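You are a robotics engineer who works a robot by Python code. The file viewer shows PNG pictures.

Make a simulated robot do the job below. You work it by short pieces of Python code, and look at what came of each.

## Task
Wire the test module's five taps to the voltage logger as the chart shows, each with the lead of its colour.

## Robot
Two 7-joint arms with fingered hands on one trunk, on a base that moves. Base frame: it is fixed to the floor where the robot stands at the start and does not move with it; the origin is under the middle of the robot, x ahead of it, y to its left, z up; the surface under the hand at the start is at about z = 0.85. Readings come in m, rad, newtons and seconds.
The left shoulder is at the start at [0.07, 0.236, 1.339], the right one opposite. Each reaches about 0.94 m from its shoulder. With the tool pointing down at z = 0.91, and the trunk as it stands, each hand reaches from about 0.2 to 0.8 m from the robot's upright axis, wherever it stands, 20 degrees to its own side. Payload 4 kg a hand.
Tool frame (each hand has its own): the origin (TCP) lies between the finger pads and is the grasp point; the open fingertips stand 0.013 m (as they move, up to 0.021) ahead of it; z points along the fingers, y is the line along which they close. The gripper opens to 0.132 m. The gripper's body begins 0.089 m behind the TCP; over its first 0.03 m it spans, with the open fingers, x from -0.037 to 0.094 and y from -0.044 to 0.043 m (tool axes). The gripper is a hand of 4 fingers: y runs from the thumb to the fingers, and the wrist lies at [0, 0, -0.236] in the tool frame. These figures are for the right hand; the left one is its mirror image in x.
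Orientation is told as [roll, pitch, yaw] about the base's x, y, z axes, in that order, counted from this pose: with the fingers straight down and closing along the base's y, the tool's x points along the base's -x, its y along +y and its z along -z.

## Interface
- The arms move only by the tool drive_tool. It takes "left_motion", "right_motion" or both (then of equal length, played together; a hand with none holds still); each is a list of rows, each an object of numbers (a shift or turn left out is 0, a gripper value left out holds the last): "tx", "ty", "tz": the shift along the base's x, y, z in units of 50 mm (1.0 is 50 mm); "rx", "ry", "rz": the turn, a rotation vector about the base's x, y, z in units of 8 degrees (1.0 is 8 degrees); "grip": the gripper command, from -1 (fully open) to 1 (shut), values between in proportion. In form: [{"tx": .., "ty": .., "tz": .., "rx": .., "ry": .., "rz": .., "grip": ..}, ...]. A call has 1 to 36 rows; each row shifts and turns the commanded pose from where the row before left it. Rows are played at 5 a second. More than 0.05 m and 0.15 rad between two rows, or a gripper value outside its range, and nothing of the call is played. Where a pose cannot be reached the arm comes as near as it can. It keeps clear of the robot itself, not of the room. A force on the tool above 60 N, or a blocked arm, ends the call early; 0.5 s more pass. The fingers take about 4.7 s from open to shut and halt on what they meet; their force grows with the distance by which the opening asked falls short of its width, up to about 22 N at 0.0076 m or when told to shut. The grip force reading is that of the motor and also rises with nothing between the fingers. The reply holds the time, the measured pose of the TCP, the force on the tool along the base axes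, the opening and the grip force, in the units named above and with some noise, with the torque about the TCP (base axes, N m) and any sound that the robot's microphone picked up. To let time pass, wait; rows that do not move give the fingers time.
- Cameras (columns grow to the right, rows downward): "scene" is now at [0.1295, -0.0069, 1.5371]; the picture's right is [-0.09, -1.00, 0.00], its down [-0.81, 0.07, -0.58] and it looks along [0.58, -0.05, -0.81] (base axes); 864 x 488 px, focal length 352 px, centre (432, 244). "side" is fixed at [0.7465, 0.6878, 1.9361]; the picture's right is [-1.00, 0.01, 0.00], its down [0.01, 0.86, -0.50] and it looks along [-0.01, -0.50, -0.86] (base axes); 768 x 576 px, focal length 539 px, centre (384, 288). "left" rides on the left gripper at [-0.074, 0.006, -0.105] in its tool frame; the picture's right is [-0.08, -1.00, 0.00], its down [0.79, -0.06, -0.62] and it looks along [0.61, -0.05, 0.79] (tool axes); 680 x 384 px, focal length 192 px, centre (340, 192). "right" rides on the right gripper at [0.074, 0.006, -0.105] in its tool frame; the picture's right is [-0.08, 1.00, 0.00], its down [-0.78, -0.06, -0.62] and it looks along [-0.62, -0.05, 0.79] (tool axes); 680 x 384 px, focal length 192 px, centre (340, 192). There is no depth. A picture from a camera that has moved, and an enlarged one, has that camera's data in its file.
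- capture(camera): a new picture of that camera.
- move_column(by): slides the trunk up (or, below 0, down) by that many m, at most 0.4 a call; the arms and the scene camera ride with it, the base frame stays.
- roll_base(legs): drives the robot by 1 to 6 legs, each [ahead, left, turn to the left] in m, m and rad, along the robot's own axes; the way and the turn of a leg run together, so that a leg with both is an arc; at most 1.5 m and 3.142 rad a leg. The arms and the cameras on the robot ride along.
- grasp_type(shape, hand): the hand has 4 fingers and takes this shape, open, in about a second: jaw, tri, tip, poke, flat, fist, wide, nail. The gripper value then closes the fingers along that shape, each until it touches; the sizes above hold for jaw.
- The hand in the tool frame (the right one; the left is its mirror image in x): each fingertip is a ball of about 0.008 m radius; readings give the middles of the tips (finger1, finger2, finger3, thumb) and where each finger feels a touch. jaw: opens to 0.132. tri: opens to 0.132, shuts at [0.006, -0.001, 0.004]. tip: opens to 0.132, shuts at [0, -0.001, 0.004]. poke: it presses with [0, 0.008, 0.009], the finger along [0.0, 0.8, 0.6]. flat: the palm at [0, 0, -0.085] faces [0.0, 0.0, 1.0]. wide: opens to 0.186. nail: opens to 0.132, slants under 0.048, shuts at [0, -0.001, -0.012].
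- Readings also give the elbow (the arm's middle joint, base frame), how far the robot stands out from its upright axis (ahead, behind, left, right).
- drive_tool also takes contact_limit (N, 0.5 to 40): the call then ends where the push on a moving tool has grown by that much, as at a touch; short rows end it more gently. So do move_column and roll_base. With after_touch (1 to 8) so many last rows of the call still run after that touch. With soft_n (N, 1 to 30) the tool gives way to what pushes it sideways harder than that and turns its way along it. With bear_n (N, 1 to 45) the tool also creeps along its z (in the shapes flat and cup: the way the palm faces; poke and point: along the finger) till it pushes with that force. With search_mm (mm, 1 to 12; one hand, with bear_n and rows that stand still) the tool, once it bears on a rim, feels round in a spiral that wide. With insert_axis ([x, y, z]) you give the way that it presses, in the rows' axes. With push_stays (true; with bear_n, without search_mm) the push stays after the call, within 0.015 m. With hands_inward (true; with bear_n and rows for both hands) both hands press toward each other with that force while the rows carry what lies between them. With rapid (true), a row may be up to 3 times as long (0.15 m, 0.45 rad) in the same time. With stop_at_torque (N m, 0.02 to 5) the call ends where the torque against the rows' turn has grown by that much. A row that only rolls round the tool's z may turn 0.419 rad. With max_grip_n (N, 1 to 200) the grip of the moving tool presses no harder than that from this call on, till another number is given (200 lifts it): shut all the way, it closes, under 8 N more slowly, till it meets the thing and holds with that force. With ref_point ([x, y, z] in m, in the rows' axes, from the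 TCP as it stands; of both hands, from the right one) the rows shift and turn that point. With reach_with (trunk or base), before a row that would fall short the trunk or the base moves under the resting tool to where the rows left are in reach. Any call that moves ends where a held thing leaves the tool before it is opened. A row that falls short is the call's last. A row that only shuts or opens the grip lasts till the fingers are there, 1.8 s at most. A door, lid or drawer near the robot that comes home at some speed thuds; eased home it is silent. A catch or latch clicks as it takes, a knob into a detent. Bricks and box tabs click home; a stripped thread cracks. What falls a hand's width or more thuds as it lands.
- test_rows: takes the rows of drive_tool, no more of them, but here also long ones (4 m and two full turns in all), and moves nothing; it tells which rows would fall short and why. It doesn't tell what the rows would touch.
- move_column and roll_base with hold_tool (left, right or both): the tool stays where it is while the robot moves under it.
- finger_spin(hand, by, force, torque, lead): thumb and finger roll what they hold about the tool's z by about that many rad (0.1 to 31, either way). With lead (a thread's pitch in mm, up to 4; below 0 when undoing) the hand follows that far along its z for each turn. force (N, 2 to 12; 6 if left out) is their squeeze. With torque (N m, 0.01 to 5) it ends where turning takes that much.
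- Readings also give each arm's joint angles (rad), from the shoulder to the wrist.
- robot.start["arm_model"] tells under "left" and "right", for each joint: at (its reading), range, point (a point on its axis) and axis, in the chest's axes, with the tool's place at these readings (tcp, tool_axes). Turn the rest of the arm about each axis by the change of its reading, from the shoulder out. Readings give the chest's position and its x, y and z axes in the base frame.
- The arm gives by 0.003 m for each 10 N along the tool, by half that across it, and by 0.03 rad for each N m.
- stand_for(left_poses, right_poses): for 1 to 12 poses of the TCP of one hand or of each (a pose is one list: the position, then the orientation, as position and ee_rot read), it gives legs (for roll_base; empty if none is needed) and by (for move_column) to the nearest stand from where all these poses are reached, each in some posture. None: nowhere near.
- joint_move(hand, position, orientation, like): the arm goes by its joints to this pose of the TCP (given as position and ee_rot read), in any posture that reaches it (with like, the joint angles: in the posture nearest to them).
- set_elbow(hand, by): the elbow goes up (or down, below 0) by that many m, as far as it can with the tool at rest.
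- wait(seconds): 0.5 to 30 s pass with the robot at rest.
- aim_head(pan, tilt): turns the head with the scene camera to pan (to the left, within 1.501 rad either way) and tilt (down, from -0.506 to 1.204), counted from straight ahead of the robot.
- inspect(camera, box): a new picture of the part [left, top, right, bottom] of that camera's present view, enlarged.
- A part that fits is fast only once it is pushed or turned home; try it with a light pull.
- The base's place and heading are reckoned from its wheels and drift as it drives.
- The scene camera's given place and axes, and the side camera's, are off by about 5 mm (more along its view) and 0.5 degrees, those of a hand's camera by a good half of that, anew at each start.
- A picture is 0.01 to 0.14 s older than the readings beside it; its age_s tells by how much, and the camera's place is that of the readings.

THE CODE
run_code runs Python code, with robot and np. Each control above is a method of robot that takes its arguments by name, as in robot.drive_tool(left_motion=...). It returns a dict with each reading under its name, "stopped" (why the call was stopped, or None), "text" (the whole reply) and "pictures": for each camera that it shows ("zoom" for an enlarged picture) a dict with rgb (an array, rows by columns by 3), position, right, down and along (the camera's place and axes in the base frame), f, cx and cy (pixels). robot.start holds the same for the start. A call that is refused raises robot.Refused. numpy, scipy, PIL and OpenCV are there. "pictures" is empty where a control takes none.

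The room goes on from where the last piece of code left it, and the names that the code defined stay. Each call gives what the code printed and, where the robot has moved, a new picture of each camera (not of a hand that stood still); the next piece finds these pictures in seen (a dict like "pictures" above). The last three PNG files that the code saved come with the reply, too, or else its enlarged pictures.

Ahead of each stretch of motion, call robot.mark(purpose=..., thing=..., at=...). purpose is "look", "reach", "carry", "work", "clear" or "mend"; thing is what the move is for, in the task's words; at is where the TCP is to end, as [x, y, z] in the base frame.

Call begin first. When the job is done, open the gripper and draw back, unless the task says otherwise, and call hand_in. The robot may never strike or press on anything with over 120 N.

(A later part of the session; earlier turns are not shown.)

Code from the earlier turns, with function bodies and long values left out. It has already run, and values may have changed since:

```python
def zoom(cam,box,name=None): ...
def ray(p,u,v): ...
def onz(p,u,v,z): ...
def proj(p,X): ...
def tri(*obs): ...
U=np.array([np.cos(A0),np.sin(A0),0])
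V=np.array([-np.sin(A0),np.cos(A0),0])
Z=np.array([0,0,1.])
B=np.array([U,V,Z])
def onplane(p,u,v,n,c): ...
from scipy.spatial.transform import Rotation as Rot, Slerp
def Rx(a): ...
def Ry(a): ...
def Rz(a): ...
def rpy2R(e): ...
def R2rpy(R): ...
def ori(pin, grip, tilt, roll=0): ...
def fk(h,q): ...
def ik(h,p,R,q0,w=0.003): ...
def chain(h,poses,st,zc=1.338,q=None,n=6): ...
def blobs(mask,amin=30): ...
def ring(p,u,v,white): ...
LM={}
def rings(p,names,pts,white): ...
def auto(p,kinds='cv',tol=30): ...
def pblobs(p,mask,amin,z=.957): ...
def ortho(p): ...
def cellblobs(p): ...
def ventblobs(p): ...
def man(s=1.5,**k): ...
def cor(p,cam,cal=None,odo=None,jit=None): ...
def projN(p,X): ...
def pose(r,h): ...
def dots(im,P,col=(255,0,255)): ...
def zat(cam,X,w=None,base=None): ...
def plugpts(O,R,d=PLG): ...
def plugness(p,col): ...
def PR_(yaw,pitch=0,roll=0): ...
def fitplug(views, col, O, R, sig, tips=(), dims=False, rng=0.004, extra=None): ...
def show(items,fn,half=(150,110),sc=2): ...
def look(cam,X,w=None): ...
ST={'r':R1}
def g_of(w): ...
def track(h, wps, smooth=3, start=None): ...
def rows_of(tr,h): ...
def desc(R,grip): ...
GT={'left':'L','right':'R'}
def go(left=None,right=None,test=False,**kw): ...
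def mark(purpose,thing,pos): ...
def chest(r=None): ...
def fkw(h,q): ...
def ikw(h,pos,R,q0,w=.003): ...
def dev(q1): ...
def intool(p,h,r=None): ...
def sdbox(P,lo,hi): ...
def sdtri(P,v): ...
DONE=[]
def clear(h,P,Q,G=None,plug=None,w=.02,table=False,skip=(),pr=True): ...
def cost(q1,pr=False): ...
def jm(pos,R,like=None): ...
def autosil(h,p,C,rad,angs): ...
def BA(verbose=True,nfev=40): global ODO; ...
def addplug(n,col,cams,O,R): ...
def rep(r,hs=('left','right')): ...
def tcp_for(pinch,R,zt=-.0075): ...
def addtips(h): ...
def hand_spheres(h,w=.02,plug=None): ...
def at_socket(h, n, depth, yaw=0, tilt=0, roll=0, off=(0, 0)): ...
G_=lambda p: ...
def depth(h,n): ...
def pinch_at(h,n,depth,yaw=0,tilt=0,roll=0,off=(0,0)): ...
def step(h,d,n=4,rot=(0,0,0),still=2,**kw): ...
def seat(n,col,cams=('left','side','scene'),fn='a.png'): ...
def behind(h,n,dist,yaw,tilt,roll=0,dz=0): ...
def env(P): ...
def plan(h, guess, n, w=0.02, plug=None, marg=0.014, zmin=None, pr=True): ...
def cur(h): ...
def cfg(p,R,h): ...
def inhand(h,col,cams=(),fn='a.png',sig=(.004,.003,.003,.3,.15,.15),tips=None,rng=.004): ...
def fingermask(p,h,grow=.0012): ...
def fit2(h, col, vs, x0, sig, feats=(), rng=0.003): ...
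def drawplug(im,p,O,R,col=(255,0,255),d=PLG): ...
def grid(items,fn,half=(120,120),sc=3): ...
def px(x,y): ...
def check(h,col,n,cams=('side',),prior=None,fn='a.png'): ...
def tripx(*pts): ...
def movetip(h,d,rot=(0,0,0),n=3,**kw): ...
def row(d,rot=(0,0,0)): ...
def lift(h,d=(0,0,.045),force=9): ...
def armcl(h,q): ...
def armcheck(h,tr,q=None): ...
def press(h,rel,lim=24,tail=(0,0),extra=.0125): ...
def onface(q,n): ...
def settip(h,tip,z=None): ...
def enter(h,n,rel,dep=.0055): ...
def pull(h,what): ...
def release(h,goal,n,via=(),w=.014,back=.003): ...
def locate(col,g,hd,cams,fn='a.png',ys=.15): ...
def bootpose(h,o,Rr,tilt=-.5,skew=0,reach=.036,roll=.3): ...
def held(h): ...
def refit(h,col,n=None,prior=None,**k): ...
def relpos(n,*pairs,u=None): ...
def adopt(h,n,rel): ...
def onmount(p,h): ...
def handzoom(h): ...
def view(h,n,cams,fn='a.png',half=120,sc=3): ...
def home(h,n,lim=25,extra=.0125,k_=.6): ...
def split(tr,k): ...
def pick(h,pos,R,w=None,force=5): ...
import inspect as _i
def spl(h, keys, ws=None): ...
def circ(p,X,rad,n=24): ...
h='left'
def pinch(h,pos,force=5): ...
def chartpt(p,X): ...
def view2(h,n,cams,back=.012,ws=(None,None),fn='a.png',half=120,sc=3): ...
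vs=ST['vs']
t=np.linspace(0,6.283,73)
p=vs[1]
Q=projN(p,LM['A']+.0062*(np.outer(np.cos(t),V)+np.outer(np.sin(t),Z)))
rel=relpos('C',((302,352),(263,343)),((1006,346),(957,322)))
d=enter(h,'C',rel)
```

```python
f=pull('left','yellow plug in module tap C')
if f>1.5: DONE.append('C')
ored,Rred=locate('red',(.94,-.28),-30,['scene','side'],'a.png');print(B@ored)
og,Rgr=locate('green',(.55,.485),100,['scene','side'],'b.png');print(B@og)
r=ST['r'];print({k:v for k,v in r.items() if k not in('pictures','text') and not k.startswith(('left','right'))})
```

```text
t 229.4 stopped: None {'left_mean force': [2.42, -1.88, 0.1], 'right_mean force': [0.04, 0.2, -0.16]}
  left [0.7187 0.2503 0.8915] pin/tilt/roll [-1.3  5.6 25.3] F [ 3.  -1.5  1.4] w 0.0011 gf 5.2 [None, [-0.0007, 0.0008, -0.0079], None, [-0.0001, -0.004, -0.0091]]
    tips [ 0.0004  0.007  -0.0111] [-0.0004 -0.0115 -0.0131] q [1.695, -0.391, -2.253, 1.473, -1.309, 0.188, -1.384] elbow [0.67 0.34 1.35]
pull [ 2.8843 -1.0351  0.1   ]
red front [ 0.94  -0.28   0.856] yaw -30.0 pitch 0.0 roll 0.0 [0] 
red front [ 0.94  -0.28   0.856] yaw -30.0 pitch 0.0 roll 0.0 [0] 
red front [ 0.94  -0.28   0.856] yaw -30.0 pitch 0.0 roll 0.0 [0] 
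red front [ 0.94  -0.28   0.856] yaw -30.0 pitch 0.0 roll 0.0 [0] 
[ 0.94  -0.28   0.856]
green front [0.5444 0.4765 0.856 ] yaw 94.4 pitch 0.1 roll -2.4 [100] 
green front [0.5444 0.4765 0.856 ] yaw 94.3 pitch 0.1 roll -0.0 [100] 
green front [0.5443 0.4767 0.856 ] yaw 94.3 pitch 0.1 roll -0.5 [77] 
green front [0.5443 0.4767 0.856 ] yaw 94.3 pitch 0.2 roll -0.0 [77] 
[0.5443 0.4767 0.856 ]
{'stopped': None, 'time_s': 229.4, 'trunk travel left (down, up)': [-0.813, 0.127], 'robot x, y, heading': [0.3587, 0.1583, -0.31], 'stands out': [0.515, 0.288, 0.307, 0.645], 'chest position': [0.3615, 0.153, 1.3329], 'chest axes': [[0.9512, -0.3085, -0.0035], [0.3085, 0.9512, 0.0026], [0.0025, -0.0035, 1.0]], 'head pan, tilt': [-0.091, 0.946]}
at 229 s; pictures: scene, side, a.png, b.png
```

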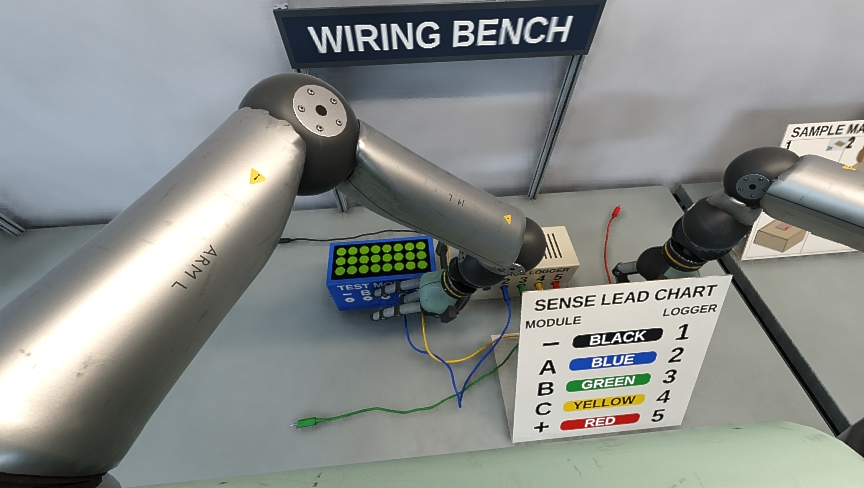

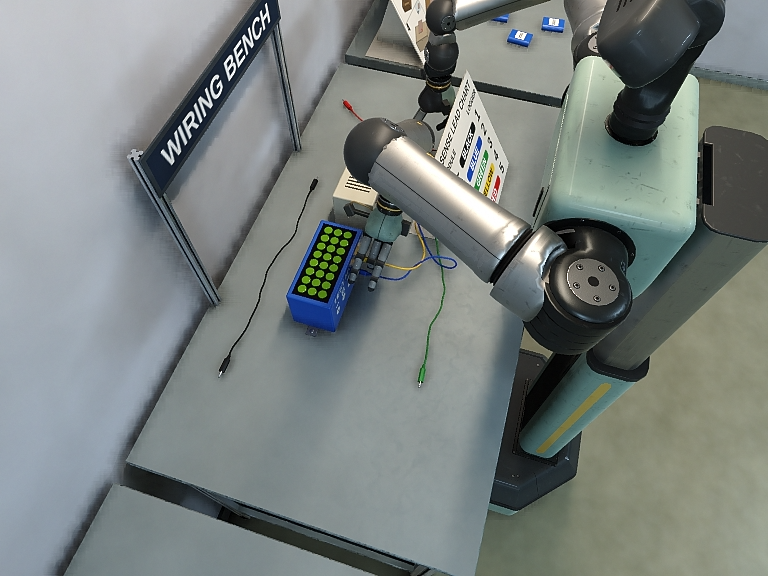

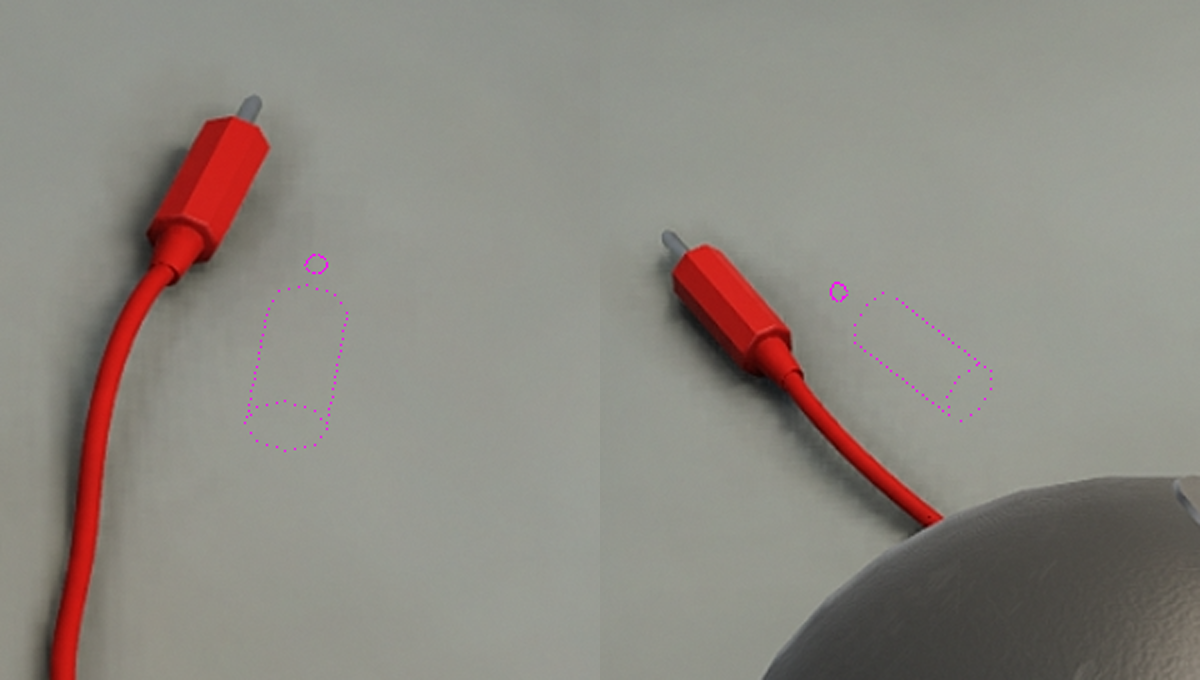

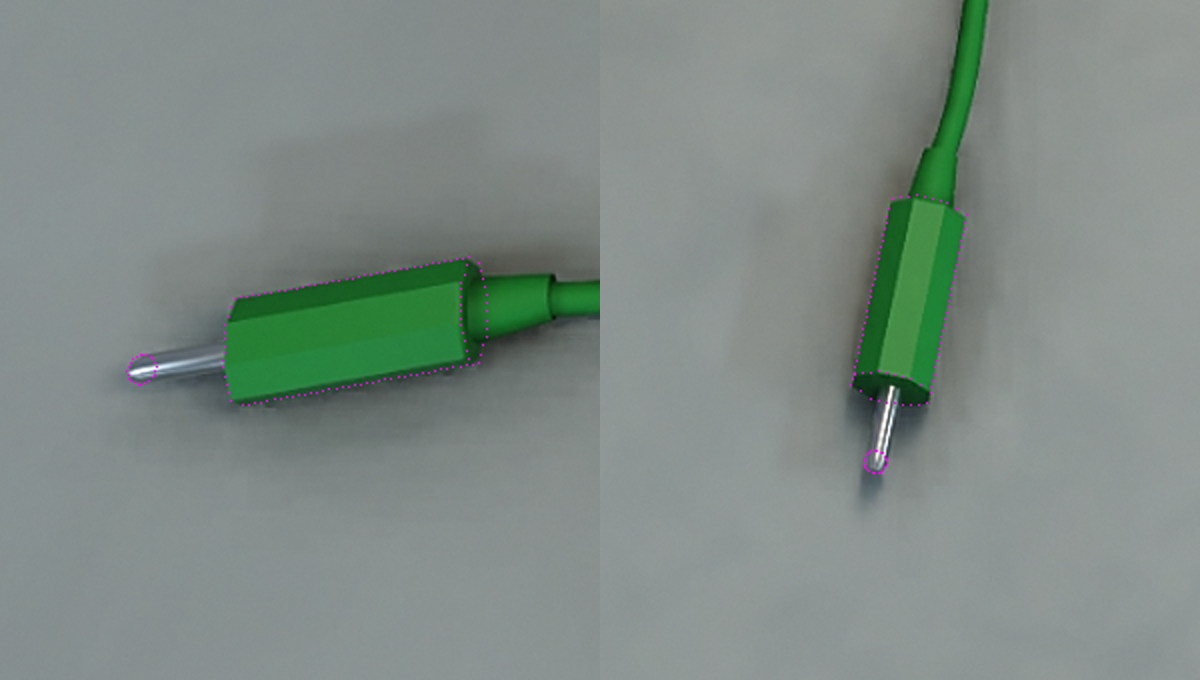

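```python
ps=cor(seen['side'],'side');pc=cor(seen['scene'],'scene')
print(B@onz(ps,344,101,.856),B@onz(pc,618,207,.856))
g0=B@onz(ps,344,101,.856)
ored,Rred=locate('red',g0[:2],-42,['side','scene'],'a.png');print(B@ored)
k2=B@onz(ps,316,179,.856);k1=B@onz(ps,222,370,.856);print(k1,k2)
ok2,Rk2=locate('black',k2[:2],-90,['side'],'b.png');ok1,Rk1=locate('black',k1[:2],90,['side','scene'],'c.png')
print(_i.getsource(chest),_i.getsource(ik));print([j['range'] for j in robot.start['arm_model']['right']['joints']] if 'joints' in robot.start['arm_model']['right'] else robot.start['arm_model']['right'])
```

```text
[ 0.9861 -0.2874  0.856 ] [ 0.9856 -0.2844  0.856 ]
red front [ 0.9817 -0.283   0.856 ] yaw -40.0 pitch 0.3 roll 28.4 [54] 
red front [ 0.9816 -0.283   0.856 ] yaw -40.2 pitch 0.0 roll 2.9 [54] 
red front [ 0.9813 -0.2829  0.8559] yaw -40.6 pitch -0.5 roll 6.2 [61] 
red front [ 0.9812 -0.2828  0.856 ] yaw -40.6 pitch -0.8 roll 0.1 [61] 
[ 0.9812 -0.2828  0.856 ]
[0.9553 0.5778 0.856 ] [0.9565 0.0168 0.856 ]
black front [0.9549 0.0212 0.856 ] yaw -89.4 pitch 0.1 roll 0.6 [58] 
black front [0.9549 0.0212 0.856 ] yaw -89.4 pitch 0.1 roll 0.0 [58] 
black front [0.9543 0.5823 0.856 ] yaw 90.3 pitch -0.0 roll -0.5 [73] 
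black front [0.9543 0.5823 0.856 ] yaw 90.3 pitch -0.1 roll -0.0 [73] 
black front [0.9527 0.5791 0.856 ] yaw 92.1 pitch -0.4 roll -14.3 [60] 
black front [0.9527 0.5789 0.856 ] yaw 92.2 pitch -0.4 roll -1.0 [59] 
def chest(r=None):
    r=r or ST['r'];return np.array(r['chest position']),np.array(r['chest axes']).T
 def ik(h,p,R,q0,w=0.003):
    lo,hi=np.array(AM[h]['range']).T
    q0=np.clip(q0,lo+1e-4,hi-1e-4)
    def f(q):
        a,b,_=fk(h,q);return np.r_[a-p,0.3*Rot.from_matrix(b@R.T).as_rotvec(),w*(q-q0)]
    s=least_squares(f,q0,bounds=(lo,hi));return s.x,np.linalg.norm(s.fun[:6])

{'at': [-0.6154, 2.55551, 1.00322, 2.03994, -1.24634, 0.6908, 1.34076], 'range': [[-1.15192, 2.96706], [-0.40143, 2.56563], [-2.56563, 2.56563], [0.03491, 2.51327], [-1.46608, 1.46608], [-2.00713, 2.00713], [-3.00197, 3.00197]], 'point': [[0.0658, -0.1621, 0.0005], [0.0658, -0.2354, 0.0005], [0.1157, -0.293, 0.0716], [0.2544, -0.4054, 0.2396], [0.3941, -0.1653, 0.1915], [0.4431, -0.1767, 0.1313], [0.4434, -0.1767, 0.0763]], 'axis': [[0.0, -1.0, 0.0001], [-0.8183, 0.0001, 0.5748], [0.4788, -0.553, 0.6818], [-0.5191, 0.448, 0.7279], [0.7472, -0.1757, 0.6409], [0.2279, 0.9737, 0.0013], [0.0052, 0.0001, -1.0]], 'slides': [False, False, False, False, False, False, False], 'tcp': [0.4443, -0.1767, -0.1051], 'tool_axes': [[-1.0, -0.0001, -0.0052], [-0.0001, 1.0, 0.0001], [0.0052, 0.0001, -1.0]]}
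at 229 s; pictures: a.png, b.png, c.png
```

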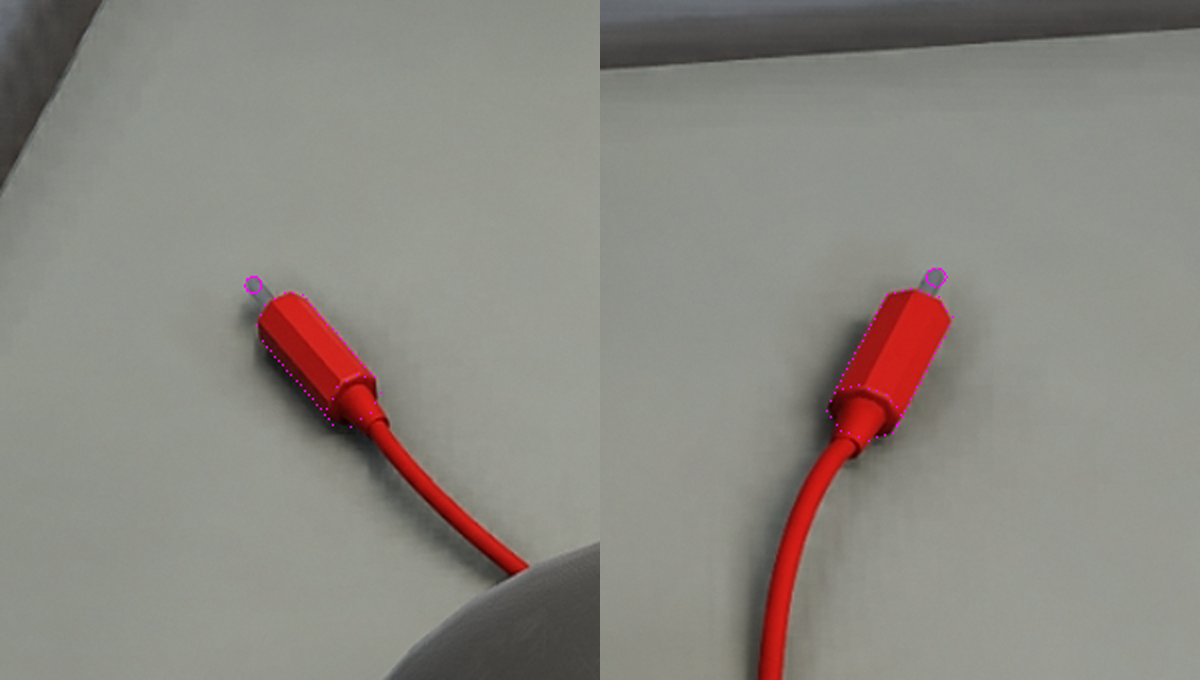

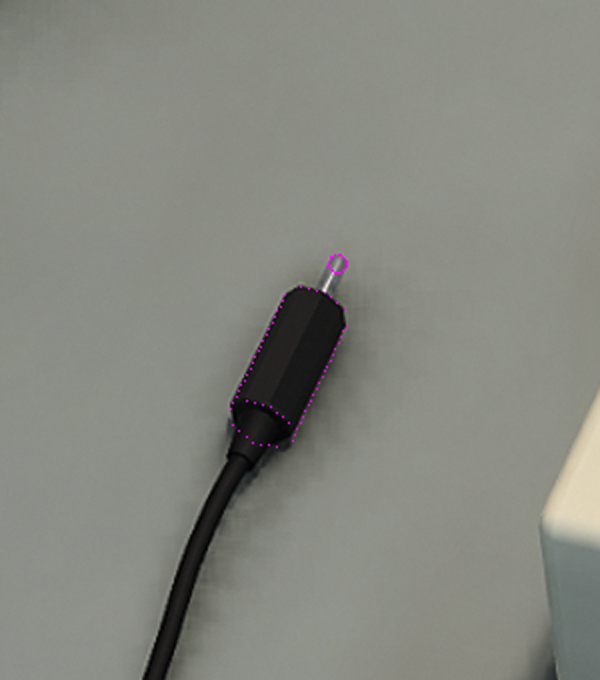

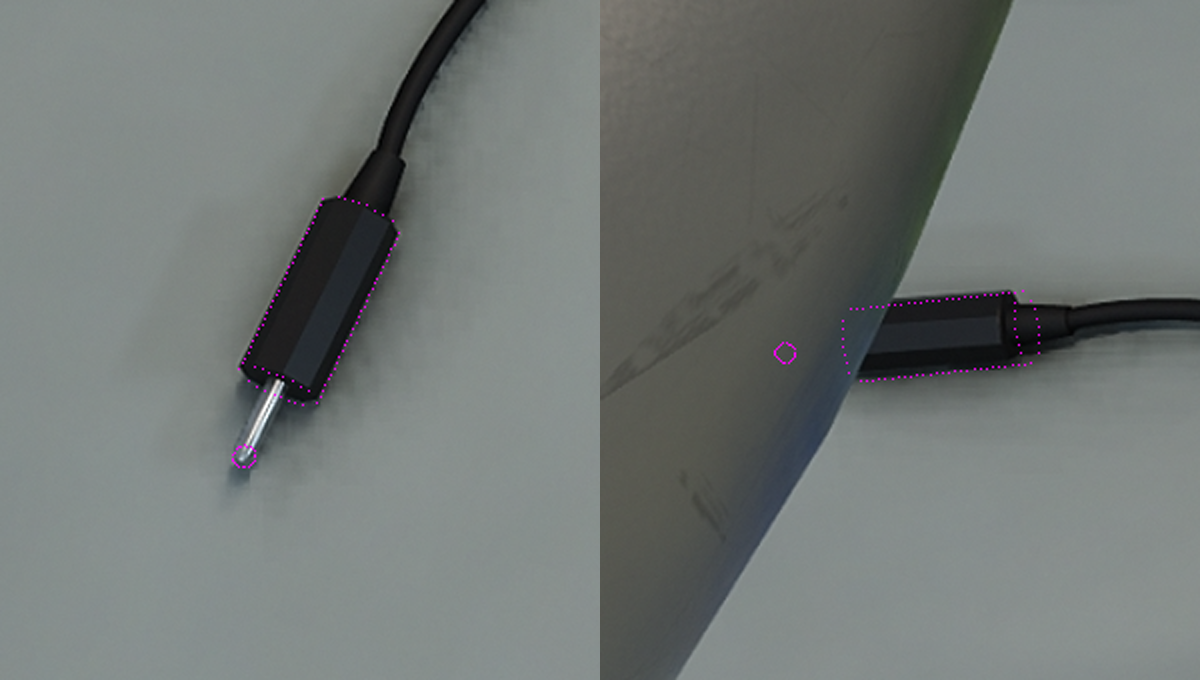

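```python
ok1=B.T@np.array([.9543,.5823,.856]);Rk1=PR_(90.3)
GT['right']='L'
PS={'red':('right',*bootpose('right',ored,Rred,1)),'k2':('right',*bootpose('right',ok2,Rk2,1)),'+':('right',np.array([.72,.315,.89]),ori(0,'L',5,-17)),'1':('right',np.array([.70,.106,.89]),ori(0,'L',5,-17)),
    'green':('left',*bootpose('left',og,Rgr,1)),'k1':('left',*bootpose('left',ok1,Rk1,1)),'B':('left',np.array([.70,.351,.89]),ori(0,'L',5,-17)),'-':('left',np.array([.70,.387,.89]),ori(0,'L',5,-17))}
for off in [(0,0,0),(0,0,-.06),(0,0,-.12),(0,0,-.18),(.03,0,-.06),(.03,-.08,0),(0,-.12,0),(0,-.1,-.05),(.05,0,0),(.04,-.06,0)]:
    print(off)
    for k,(hh,p,R) in PS.items():
        q=np.array(ST['r'][hh+'_joint angles']);q[6]=1.5 if hh=='right' else -.8
        for _ in range(3): q,e=ikw(hh,p-np.array(off),R,q)
        pts=fkw(hh,q)[2]+off;W=np.vstack([np.linspace(pts[2],pts[3],8),np.linspace(pts[3],pts[4],12),np.linspace(pts[4],pts[5],5)]);rad=np.r_[[.055]*8,np.linspace(.055,.04,12),[.04,.036,.036,.04,.044]]
        cl=min((d-rad).min() for d in env(W).values())
        if hh=='right' or k=='k1' or e>.001: print('   ',k,'err %.4f'%e,np.round(q,2),'clear %.3f'%cl,np.round(pts[3],2))
```

```text
(0, 0, 0)
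    red err 0.0070 [ 1.33  0.42 -2.57  0.25 -0.77  0.88  1.08] clear 0.064 [ 0.67 -0.1   1.23]
    k2 err 0.0000 [ 1.3   0.21 -1.61  0.59 -1.3  -0.08  1.94] clear 0.064 [ 0.7  -0.02  1.24]
    + err 0.0000 [ 1.51 -0.28 -1.99  1.37 -1.47 -0.03  1.66] clear 0.115 [0.69 0.15 1.3 ]
    1 err 0.0000 [ 1.53  0.31 -2.02  1.97 -1.47 -0.27  1.69] clear 0.035 [ 0.7  -0.06  1.31]
    k1 err 0.0000 [ 1.52  0.31 -2.31  0.83 -0.95  0.43 -0.89] clear 0.076 [0.7  0.58 1.29]
(0, 0, -0.06)
    red err 0.0000 [ 1.5   0.47 -2.57  0.41 -0.9   0.85  1.01] clear 0.058 [ 0.68 -0.12  1.22]
    k2 err 0.0000 [ 1.39  0.29 -1.57  0.76 -1.41 -0.1   2.03] clear 0.050 [ 0.7  -0.04  1.21]
    + err 0.0000 [ 1.68 -0.27 -1.97  1.48 -1.47  0.11  1.72] clear 0.115 [0.69 0.14 1.3 ]
    1 err 0.0000 [ 1.71  0.31 -2.02  2.09 -1.47 -0.12  1.75] clear 0.035 [ 0.7  -0.06  1.3 ]
    green err 0.0025 [ 1.33  0.72 -1.86  2.51 -1.47 -0.46  0.3 ] clear 0.194 [0.63 0.7  1.2 ]
    k1 err 0.0000 [ 1.64  0.37 -2.28  0.97 -1.03  0.42 -0.88] clear 0.076 [0.69 0.6  1.28]
(0, 0, -0.12)
    red err 0.0000 [ 1.67  0.52 -2.57  0.57 -1.    0.8   0.97] clear 0.047 [ 0.67 -0.14  1.22]
    k2 err 0.0000 [ 1.52  0.32 -1.66  0.88 -1.47  0.01  2.12] clear 0.025 [ 0.7  -0.06  1.19]
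    + err 0.0000 [ 1.84 -0.26 -1.93  1.56 -1.47  0.24  1.74] clear 0.103 [0.68 0.14 1.29]
    1 err 0.0000 [ 1.87  0.33 -1.98  2.17 -1.47  0.04  1.77] clear 0.035 [ 0.69 -0.06  1.3 ]
    green err 0.0337 [ 1.5   0.7  -1.8   2.51 -1.47 -0.18  0.31] clear 0.157 [0.64 0.69 1.19]
    k1 err 0.0000 [ 1.76  0.41 -2.26  1.05 -1.12  0.44 -0.88] clear 0.076 [0.69 0.61 1.26]
(0, 0, -0.18)
    red err 0.0000 [ 1.78  0.52 -2.57  0.57 -1.14  0.82  0.87] clear 0.015 [ 0.67 -0.13  1.19]
    k2 err 0.0000 [ 1.69  0.33 -1.82  0.97 -1.47  0.2   2.2 ] clear 0.007 [ 0.7  -0.06  1.19]
    + err 0.0000 [ 2.   -0.24 -1.89  1.6  -1.47  0.38  1.73] clear 0.084 [0.67 0.14 1.28]
    1 err 0.0000 [ 2.03  0.35 -1.94  2.21 -1.47  0.21  1.75] clear 0.035 [ 0.67 -0.07  1.29]
    green err 0.0540 [ 1.69  0.69 -1.73  2.51 -1.47  0.11  0.31] clear 0.135 [0.65 0.69 1.18]
    k1 err 0.0000 [ 1.87  0.42 -2.25  1.09 -1.2   0.49 -0.9 ] clear 0.076 [0.68 0.61 1.23]
(0.03, 0, -0.06)
    red err 0.0000 [ 1.53  0.65 -2.16  0.62 -1.13  0.46  0.81] clear 0.076 [ 0.68 -0.17  1.24]
    k2 err 0.0000 [ 1.36  0.4  -1.52  1.01 -1.44 -0.17  2.16] clear 0.047 [ 0.72 -0.08  1.2 ]
    + err 0.0000 [ 1.69 -0.28 -1.96  1.58 -1.47  0.1   1.82] clear 0.115 [0.72 0.15 1.3 ]
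    1 err 0.0000 [ 1.71  0.3  -2.03  2.18 -1.47 -0.13  1.86] clear 0.035 [ 0.73 -0.05  1.31]
    green err 0.0198 [ 1.29  0.68 -1.9   2.51 -1.47 -0.49  0.35] clear 0.175 [0.67 0.69 1.19]
    k1 err 0.0000 [ 1.68  0.47 -2.26  1.17 -1.02  0.32 -0.81] clear 0.076 [0.71 0.63 1.29]
(0.03, -0.08, 0)
    red err 0.0000 [ 1.37  0.62 -1.87  0.73 -1.15  0.18  0.88] clear 0.103 [ 0.68 -0.23  1.26]
    k2 err 0.0000 [ 1.27  0.17 -1.54  0.77 -1.35 -0.21  2.14] clear 0.062 [ 0.72 -0.08  1.23]
    + err 0.0252 [ 1.47 -0.4  -1.94  1.27 -1.47 -0.05  1.68] clear 0.119 [0.7  0.11 1.29]
    1 err 0.0000 [ 1.54  0.06 -2.02  1.91 -1.47 -0.18  1.87] clear 0.035 [ 0.74 -0.05  1.31]
    k1 err 0.0000 [ 1.56  0.51 -2.33  0.98 -0.91  0.38 -0.96] clear 0.074 [0.7  0.56 1.31]
(0, -0.12, 0)
    red err 0.0000 [ 1.42  0.44 -2.11  0.59 -1.07  0.39  1.01] clear 0.103 [ 0.68 -0.22  1.27]
    k2 err 0.0000 [ 1.38 -0.13 -2.14  0.42 -1.16  0.38  2.26] clear 0.082 [ 0.69 -0.02  1.25]
    + err 0.0497 [ 1.42 -0.4  -1.87  1.13 -1.47 -0.13  1.55] clear 0.097 [0.66 0.07 1.28]
    1 err 0.0000 [ 1.53 -0.03 -2.    1.72 -1.47 -0.13  1.77] clear 0.035 [ 0.71 -0.06  1.3 ]
    k1 err 0.0000 [ 1.49  0.41 -2.45  0.67 -0.85  0.6  -1.04] clear 0.071 [0.68 0.49 1.28]
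(0, -0.1, -0.05)
    red err 0.0000 [ 1.49  0.52 -2.    0.64 -1.2   0.31  0.91] clear 0.077 [ 0.68 -0.23  1.24]
    k2 err 0.0000 [ 1.39  0.03 -1.64  0.55 -1.38 -0.06  2.09] clear 0.058 [ 0.7  -0.05  1.22]
    + err 0.0359 [ 1.59 -0.4  -1.9   1.25 -1.47  0.06  1.63] clear 0.103 [0.67 0.09 1.28]
    1 err 0.0000 [ 1.67  0.03 -1.98  1.87 -1.47 -0.04  1.81] clear 0.035 [ 0.71 -0.06  1.3 ]
    k1 err 0.0000 [ 1.62  0.46 -2.38  0.84 -0.97  0.52 -1.04] clear 0.071 [0.68 0.53 1.28]
(0.05, 0, 0)
    red err 0.0000 [ 1.4   0.68 -2.06  0.64 -1.06  0.37  0.81] clear 0.107 [ 0.69 -0.17  1.27]
    k2 err 0.0000 [ 1.25  0.41 -1.51  1.03 -1.35 -0.23  2.14] clear 0.062 [ 0.73 -0.09  1.23]
    + err 0.0000 [ 1.52 -0.3  -2.    1.53 -1.47 -0.04  1.83] clear 0.115 [0.73 0.15 1.3 ]
    1 err 0.0000 [ 1.54  0.27 -2.07  2.12 -1.47 -0.29  1.88] clear 0.035 [ 0.75 -0.04  1.31]
    k1 err 0.0000 [ 1.58  0.47 -2.27  1.18 -0.93  0.25 -0.78] clear 0.076 [0.73 0.63 1.32]
(0.04, -0.06, 0)
    red err 0.0000 [ 1.37  0.67 -1.85  0.75 -1.15  0.17  0.85] clear 0.103 [ 0.69 -0.23  1.26]
    k2 err 0.0000 [ 1.26  0.25 -1.53  0.89 -1.36 -0.23  2.17] clear 0.062 [ 0.73 -0.09  1.23]
    + err 0.0136 [ 1.49 -0.4  -1.97  1.32 -1.47 -0.02  1.73] clear 0.117 [0.71 0.13 1.3 ]
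    1 err 0.0000 [ 1.54  0.11 -2.04  1.98 -1.47 -0.21  1.89] clear 0.035 [ 0.75 -0.05  1.31]
    k1 err 0.0000 [ 1.58  0.52 -2.31  1.08 -0.91  0.32 -0.91] clear 0.076 [0.71 0.59 1.31]
at 229 s; pictures: none, as the robot has not moved
```

```python
h='right';GT[h]='L';c=cur(h);print(c)
for tl in (4,6,8,10):
    p,R=bootpose(h,ored,Rred,tl,roll=1.5);g=cfg(p,R,h)
    wp=spl(h,[[0,*c],[5,.72,-.215,.94,108,1,0],[14,.83,-.255,.945,38,tl*.6,1],[22,.92,-.26,.905,-24,tl,1.5],[26,g[0],g[1],g[2]+.025,*g[3:]],[29,g[0],g[1],g[2]-.004,*g[3:]]])
    tr=track(h,wp,smooth=1);print(tl);clear(h,*tr);armcheck(h,tr);go(right=tr,test=True)
```

```text
[np.float64(0.6931393959814963), np.float64(-0.16975829210499954), np.float64(0.9244), np.float64(129.9), np.float64(0.2), np.float64(-0.1)]
4
right clear {'board': (0.0237, 'cuff', 0)}
arm clearance 0.029 ik err 0.001 [ 1.32  0.43 -2.47  0.25 -0.81  0.79  1.02] elbow [ 0.6702 -0.1041  1.2282]
29 every row is in reach
right fingertips at the last pose, as now bent (base frame): [[0.902, -0.469, 0.858], [0.841, -0.533, 0.856], [0.926, -0.508, 0.861], [0.812, -0.551, 0.856]]
6
right clear {'board': (0.0237, 'cuff', 0)}
arm clearance 0.029 ik err 0.001 [ 1.32  0.45 -2.26  0.26 -0.93  0.61  0.85] elbow [ 0.6705 -0.1066  1.2321]
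29 every row is in reach
right fingertips at the last pose, as now bent (base frame): [[0.902, -0.469, 0.857], [0.841, -0.533, 0.856], [0.926, -0.508, 0.862], [0.812, -0.551, 0.856]]
8
right clear {'board': (0.0237, 'cuff', 0)}
arm clearance 0.029 ik err 0.000 [ 1.3   0.48 -1.95  0.24 -1.05  0.35  0.65] elbow [ 0.6693 -0.1107  1.2339]
29 every row is in reach
right fingertips at the last pose, as now bent (base frame): [[0.902, -0.469, 0.857], [0.841, -0.533, 0.856], [0.926, -0.508, 0.863], [0.812, -0.551, 0.856]]
10
right clear {'board': (0.0237, 'cuff', 0)}
arm clearance 0.029 ik err 0.000 [ 1.22  0.58 -1.35  0.32 -1.13 -0.16  0.39] elbow [ 0.6543 -0.1401  1.2326]
29 every row is in reach
right fingertips at the last pose, as now bent (base frame): [[0.902, -0.469, 0.856], [0.841, -0.533, 0.856], [0.926, -0.507, 0.864], [0.812, -0.551, 0.856]]
at 229 s; pictures: scene, side
```

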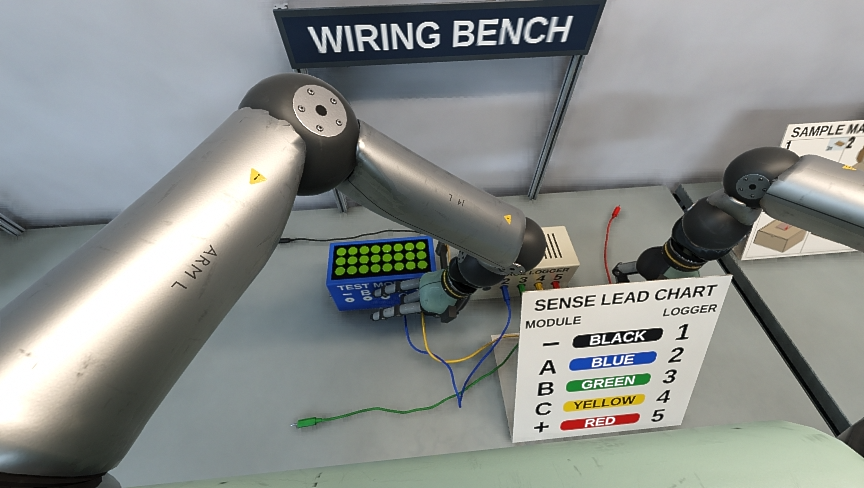

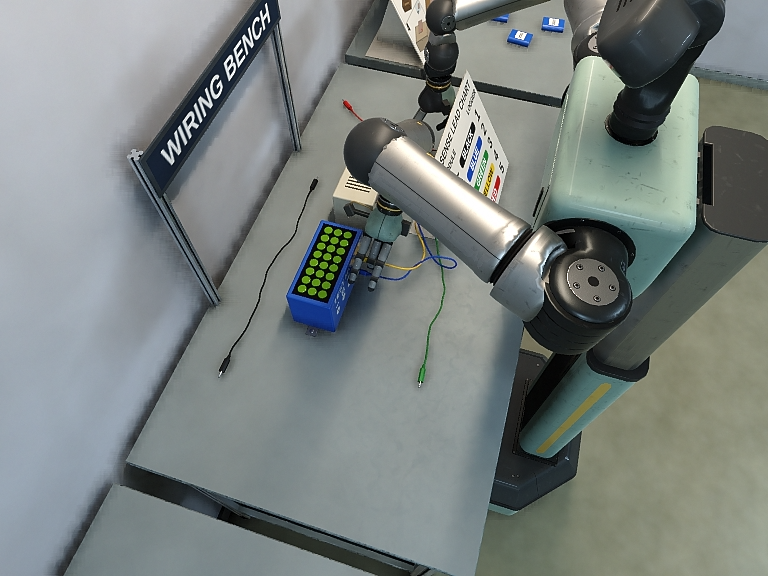

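```python
def maxrot(tr): return max(Rot.from_matrix(a@b.T).magnitude() for a,b in zip(tr[1][1:],tr[1]))
def prof(h,tr,plug=None,k=2,s=0):
    for i in range(s,len(tr[0]),k):
        b=clear(h,tr[0][i:i+1],tr[1][i:i+1],tr[2][i:i+1],plug=plug,table=True,pr=False);b={e:v[:2] for e,v in b.items() if v[0]<.02}
        if b: print('  ',i,b)
h='right';c=cur(h);p,R=bootpose(h,ored,Rred,7,roll=1.5);g=cfg(p,R,h);pred=p
wp=spl(h,[[0,*c],[5,.72,-.21,.94,108,1,0],[14,.83,-.25,.945,42,4,1],[23,.925,-.259,.908,-24,7,1.5],[28,g[0],g[1],g[2]+.035,*g[3:]]])
trR=track(h,wp,smooth=1);clear(h,*trR);armcheck(h,trR);print(maxrot(trR))
h='left';c=cur(h);T,R=pose(ST['r'],h);up=np.array(c[:3])+[-.004,0,0]-B@R[:,2]*.018
wp=spl(h,[[0,*up,*c[3:]],[4,.703,.255,.945,4,4,21],[10,.665,.33,.968,32,2,11],[17,.59,.455,.955,72,1,2],[24,.548,.52,.925,94,1,.3]],([0,1],[.014,.016]))
trL=track(h,[(c[:3],R,.014,1),(up,R,None,3)]+wp,smooth=1);clear(h,*trL,table=True);armcheck(h,trL);print(maxrot(trL));prof(h,trL)
go(left=trL,right=trR,test=True)
```

```text
right clear {'board': (0.0237, 'cuff', 0)}
arm clearance 0.029 ik err 0.001 [ 1.34  0.52 -1.62  0.23 -1.21  0.08  0.45] elbow [ 0.6704 -0.1229  1.2574]
0.14473337452017315
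left clear {'module': (0.0058, 'idle', 1), 'logger': (0.0293, 'palm', 0), 'board': (0.0171, 'wrist', 4), 'plugA': (0.0082, 'finger', 1), 'plugC': (0.0028, 'thumb', 0)}
arm clearance 0.017 ik err 0.016 [ 1.22  1.11 -1.67  2.51 -1.47 -0.4  -0.12] elbow [0.5296 0.7921 1.2695]
0.11339619498478926
   0 {'module': (0.0058, 'idle'), 'plugA': (0.0085, 'finger'), 'plugC': (0.0028, 'thumb')}
   2 {'module': (0.0077, 'idle'), 'plugA': (0.0141, 'finger'), 'plugC': (0.0058, 'thumb')}
   4 {'module': (0.0117, 'idle'), 'board': (0.0171, 'wrist'), 'plugC': (0.0132, 'finger')}
28 left hand would fall short: row 22, 23, 24, 25, 27 (row 22: joint 4, 5 at its end (1 is at the shoulder); short by 0.008 m and 0.035 rad; the last pose is in reach with the trunk moved by 0.05 m; with reach_with the robot looks for a place from which the rows are in reach)
left fingertips at the last pose, as now bent (base frame): [[0.597, 0.369, 0.93], [0.674, 0.325, 0.937], [0.586, 0.324, 0.93], [0.691, 0.321, 0.939]]
right fingertips at the last pose, as now bent (base frame): [[0.902, -0.469, 0.896], [0.841, -0.533, 0.895], [0.926, -0.508, 0.902], [0.812, -0.551, 0.896]]
at 229 s; pictures: scene, side
```

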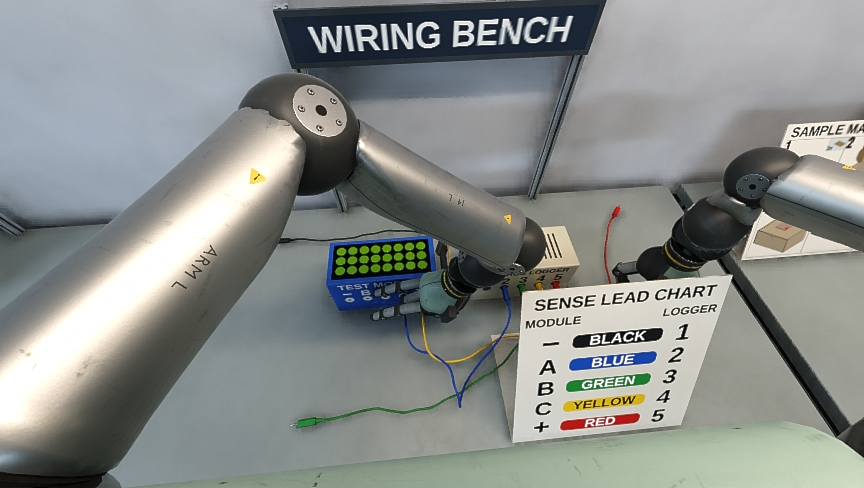

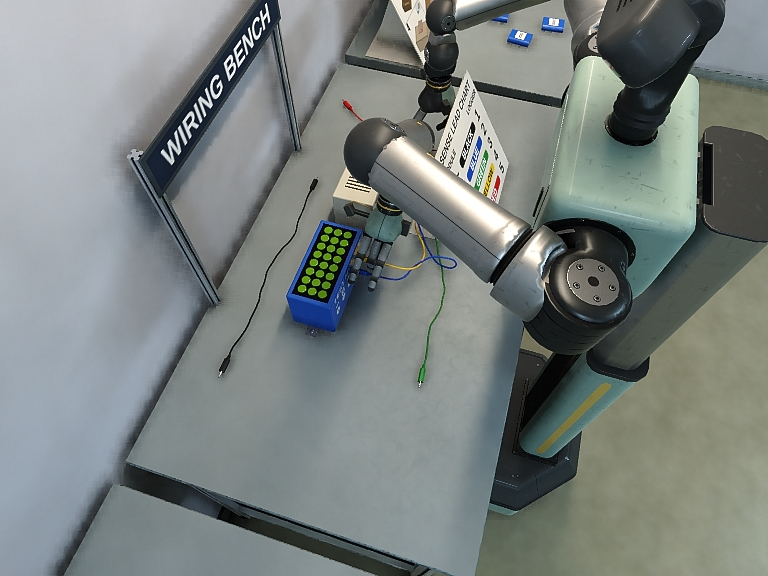

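```python
h='left'
wp=spl(h,[[0,*up,*c[3:]],[4,.703,.255,.945,4,4,21],[10,.668,.33,.965,32,2,11],[17,.605,.46,.94,72,0,2],[24,.562,.53,.897,94,-3,1]],([0,1],[.014,.016]))
trL=track(h,[(c[:3],R,.014,1),(up,R,None,3)]+wp,smooth=1);bl=clear(h,*trL,table=True);armcheck(h,trL)
def ok(**trs):
    a={hh:rows_of(t,hh) for hh,t in trs.items()};n=max(map(len,a.values()))
    for hh in a: a[hh]+=[{'tx':0.}]*(n-len(a[hh]))
    t=robot.test_rows(**{hh+'_motion':v for hh,v in a.items()})['text'];print(n,t.split('\n')[0]);return t.startswith('every row')
if ok(left=trL,right=trR):
    mark('reach',"red lead's free plug",pred)
    r=go(left=trL,right=trR)
    ored,Rred=locate('red',(B@ored)[:2],-40.5,['right'],'a.png');print(B@ored)
    it=seat('C','yellow',('scene','side','left'),'b.png')
```

```text
left clear {'module': (0.0058, 'idle', 1), 'logger': (0.0293, 'palm', 0), 'board': (0.0171, 'wrist', 4), 'plugA': (0.0082, 'finger', 1), 'plugC': (0.0028, 'thumb', 0)}
arm clearance 0.017 ik err 0.000 [ 1.67  1.15 -2.29  2.46 -1.06 -0.41 -0.33] elbow [0.5262 0.8008 1.3305]
28 every row is in reach
t 235.5 stopped: None {}
  left [0.5602 0.5311 0.8979] pin/tilt/roll [94.  -2.9  1. ] F [0.9 0.9 0.8] w 0.015 gf 0.0 None
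    tips [ 0.0004  0.0166 -0.0108] [ 0.0001 -0.0176 -0.0119] q [1.569, 1.169, -2.168, 2.48, -1.124, -0.433, -0.307] elbow [0.52 0.81 1.32]
  right [ 0.9583 -0.2585  0.8829] pin/tilt/roll [-40.6   6.9   1.7] F [-0.1  0.1 -0.1] w 0.0161 gf 0.0 None
    tips [-0.0005  0.0161 -0.0106] [-0.0002 -0.0177 -0.0126] q [1.351, 0.501, -1.792, 0.206, -1.178, 0.243, 0.51] elbow [ 0.67 -0.11  1.26]
red front [ 0.9822 -0.2845  0.8559] yaw -40.2 pitch -0.5 roll -6.6 [92] 
red front [ 0.9822 -0.2845  0.8559] yaw -40.2 pitch -1.0 roll 0.1 [92] 
[ 0.9822 -0.2845  0.8559]
at 235 s; pictures: scene, right, left, side, a.png, b.png
```

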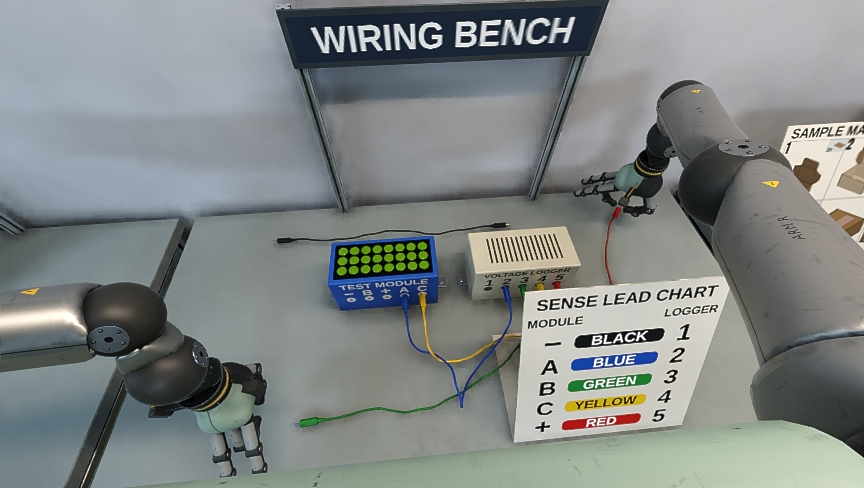

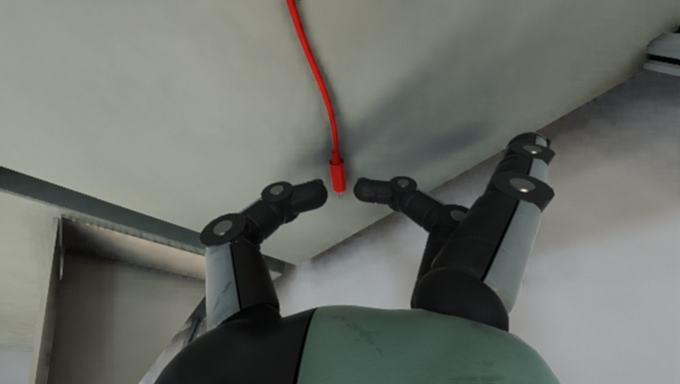

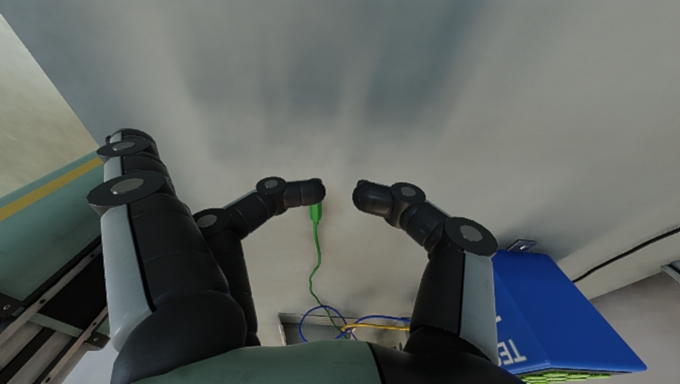

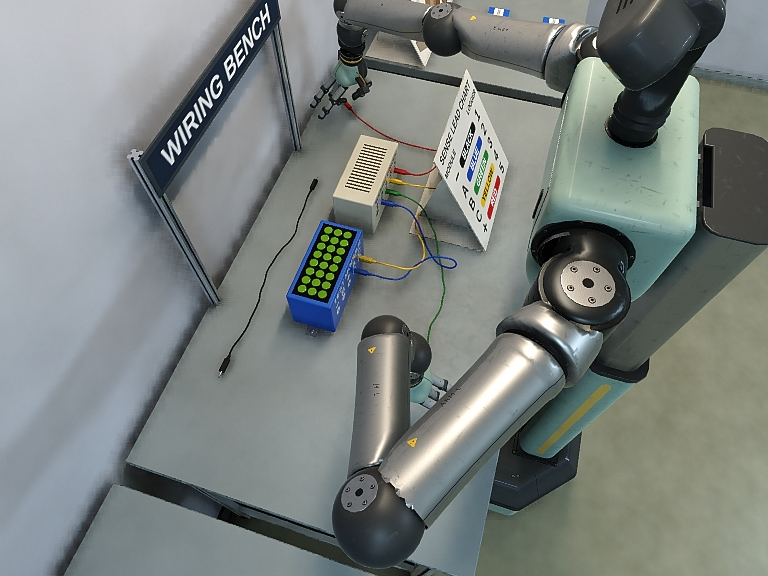

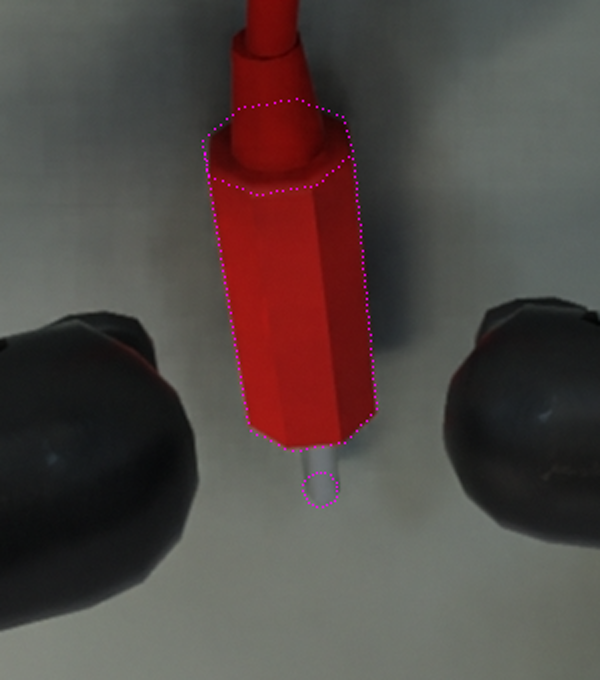

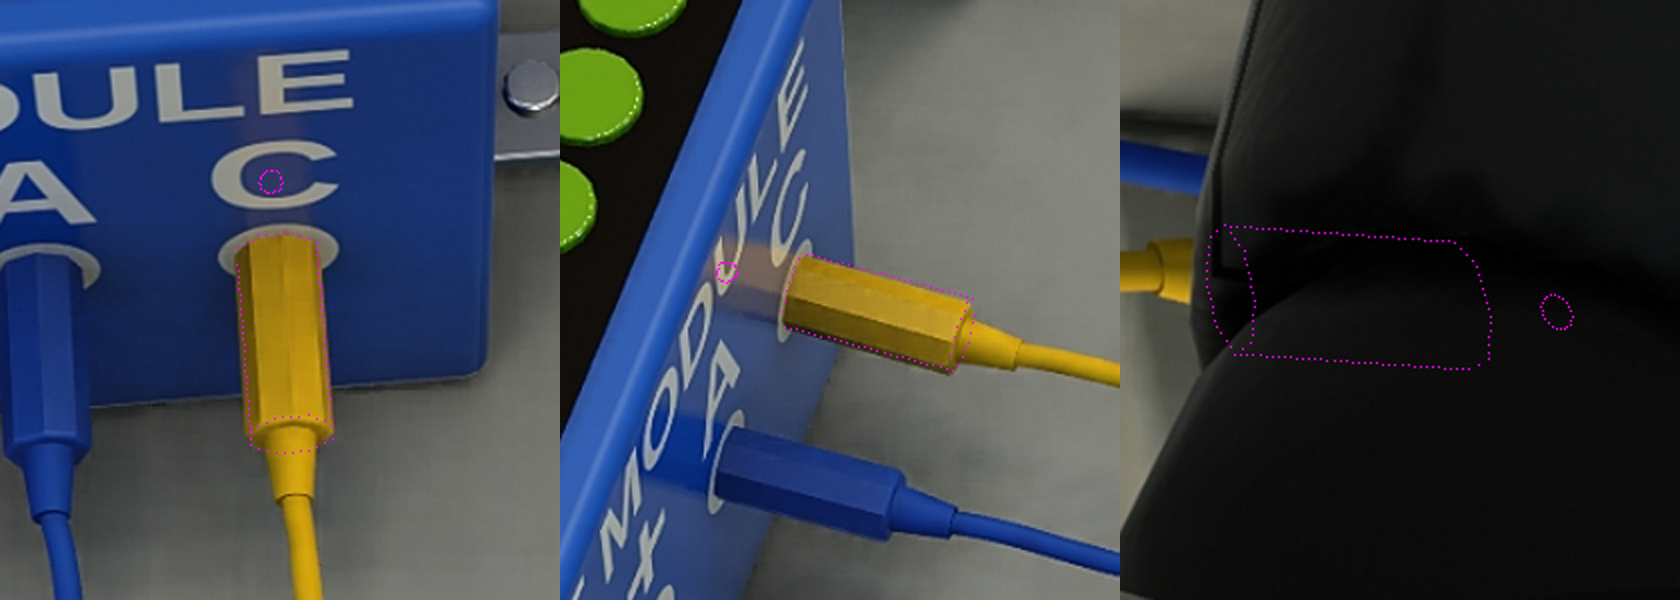

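```python
h='right';print(ST['r']['chest position'])
pp,Rp_=bootpose(h,ored,Rred,tilt=7,roll=1.8,reach=.036);print(pp)
if ok(right=track(h,[(pp-[0,0,.005],Rp_,None,8)],smooth=1)):
    r=go(right=track(h,[(pp+[0,0,.012],Rp_,None,4),(pp+[0,0,.0035],Rp_,None,3),(pp+[0,0,.0035],Rp_,None,1)],smooth=1),contact_limit=5)
    print(r['chest position'])
    ored,Rred=locate('red',(B@ored)[:2],-40.5,['right'],'a.png');pp2,_=bootpose(h,ored,Rred,tilt=7,roll=1.8,reach=.036);e=pp2-B@pose(r,h)[0];print(pp2,e)
    if not r['stopped'] and np.linalg.norm(e[:2])<.003 and abs(e[2])<.006: r=pinch(h,pp2);print(held(h))
p1=zoom('right',[240,110,440,290],'b.png')
```

```text
[0.363, 0.1594, 1.3341]
[ 0.9568 -0.2603  0.8486]
8 every row is in reach
t 237.7 stopped: None {}
  right [ 0.9565 -0.2599  0.8531] pin/tilt/roll [-40.    6.8   1.5] F [-1.1  0.3 -0.7] w 0.0161 gf 0.1 None
    tips [-0.0005  0.0161 -0.0106] [-0.0002 -0.0177 -0.0126] q [1.335, 0.51, -2.066, 0.305, -1.019, 0.44, 0.717] elbow [ 0.67 -0.12  1.24]
[0.3631, 0.1577, 1.3327]
red front [ 0.9806 -0.2831  0.8558] yaw -40.2 pitch -0.7 roll 3.8 [86] 
red front [ 0.9806 -0.2831  0.8558] yaw -40.2 pitch -1.5 roll 0.2 [86] 
[ 0.9551 -0.2589  0.8486] [-0.0014  0.001  -0.0045]
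t 238.7 stopped: None {'left_mean force': [0.02, -0.16, 0.18], 'right_mean force': [0.1, -0.1, 1.74]}
  right [ 0.9546 -0.2598  0.8475] pin/tilt/roll [-40.1   6.8   1.6] F [ 0.9 -0.4  2.1] w 0.0169 gf 0.0 [None, None, None, [0.0053, -0.0118, -0.0036]]
    tips [-0.0005  0.0161 -0.0106] [-0.0002 -0.0165 -0.0134] q [1.325, 0.504, -2.072, 0.298, -1.007, 0.447, 0.724] elbow [ 0.67 -0.12  1.24]
t 240.4 stopped: None {'left_mean force': [0.02, 0.13, -0.14], 'right_mean force': [0.12, -0.13, 2.53]}
  right [ 0.9566 -0.2569  0.8472] pin/tilt/roll [-39.9   6.8   2.1] F [-0.   2.7  4.6] w 0.0023 gf 4.8 [[0.0245, 0.0972, -0.002], [-0.0017, 0.0022, -0.0096], [-0.0223, 0.0906, 0.0036], [0.0001, -0.0046, -0.0096]]
    tips [ 0.0001  0.0081 -0.0112] [-0.0005 -0.012  -0.0128] q [1.323, 0.506, -2.068, 0.298, -1.0, 0.454, 0.724] elbow [ 0.67 -0.12  1.24]
True
at 240 s; pictures: scene, right, side, a.png, b.png
```

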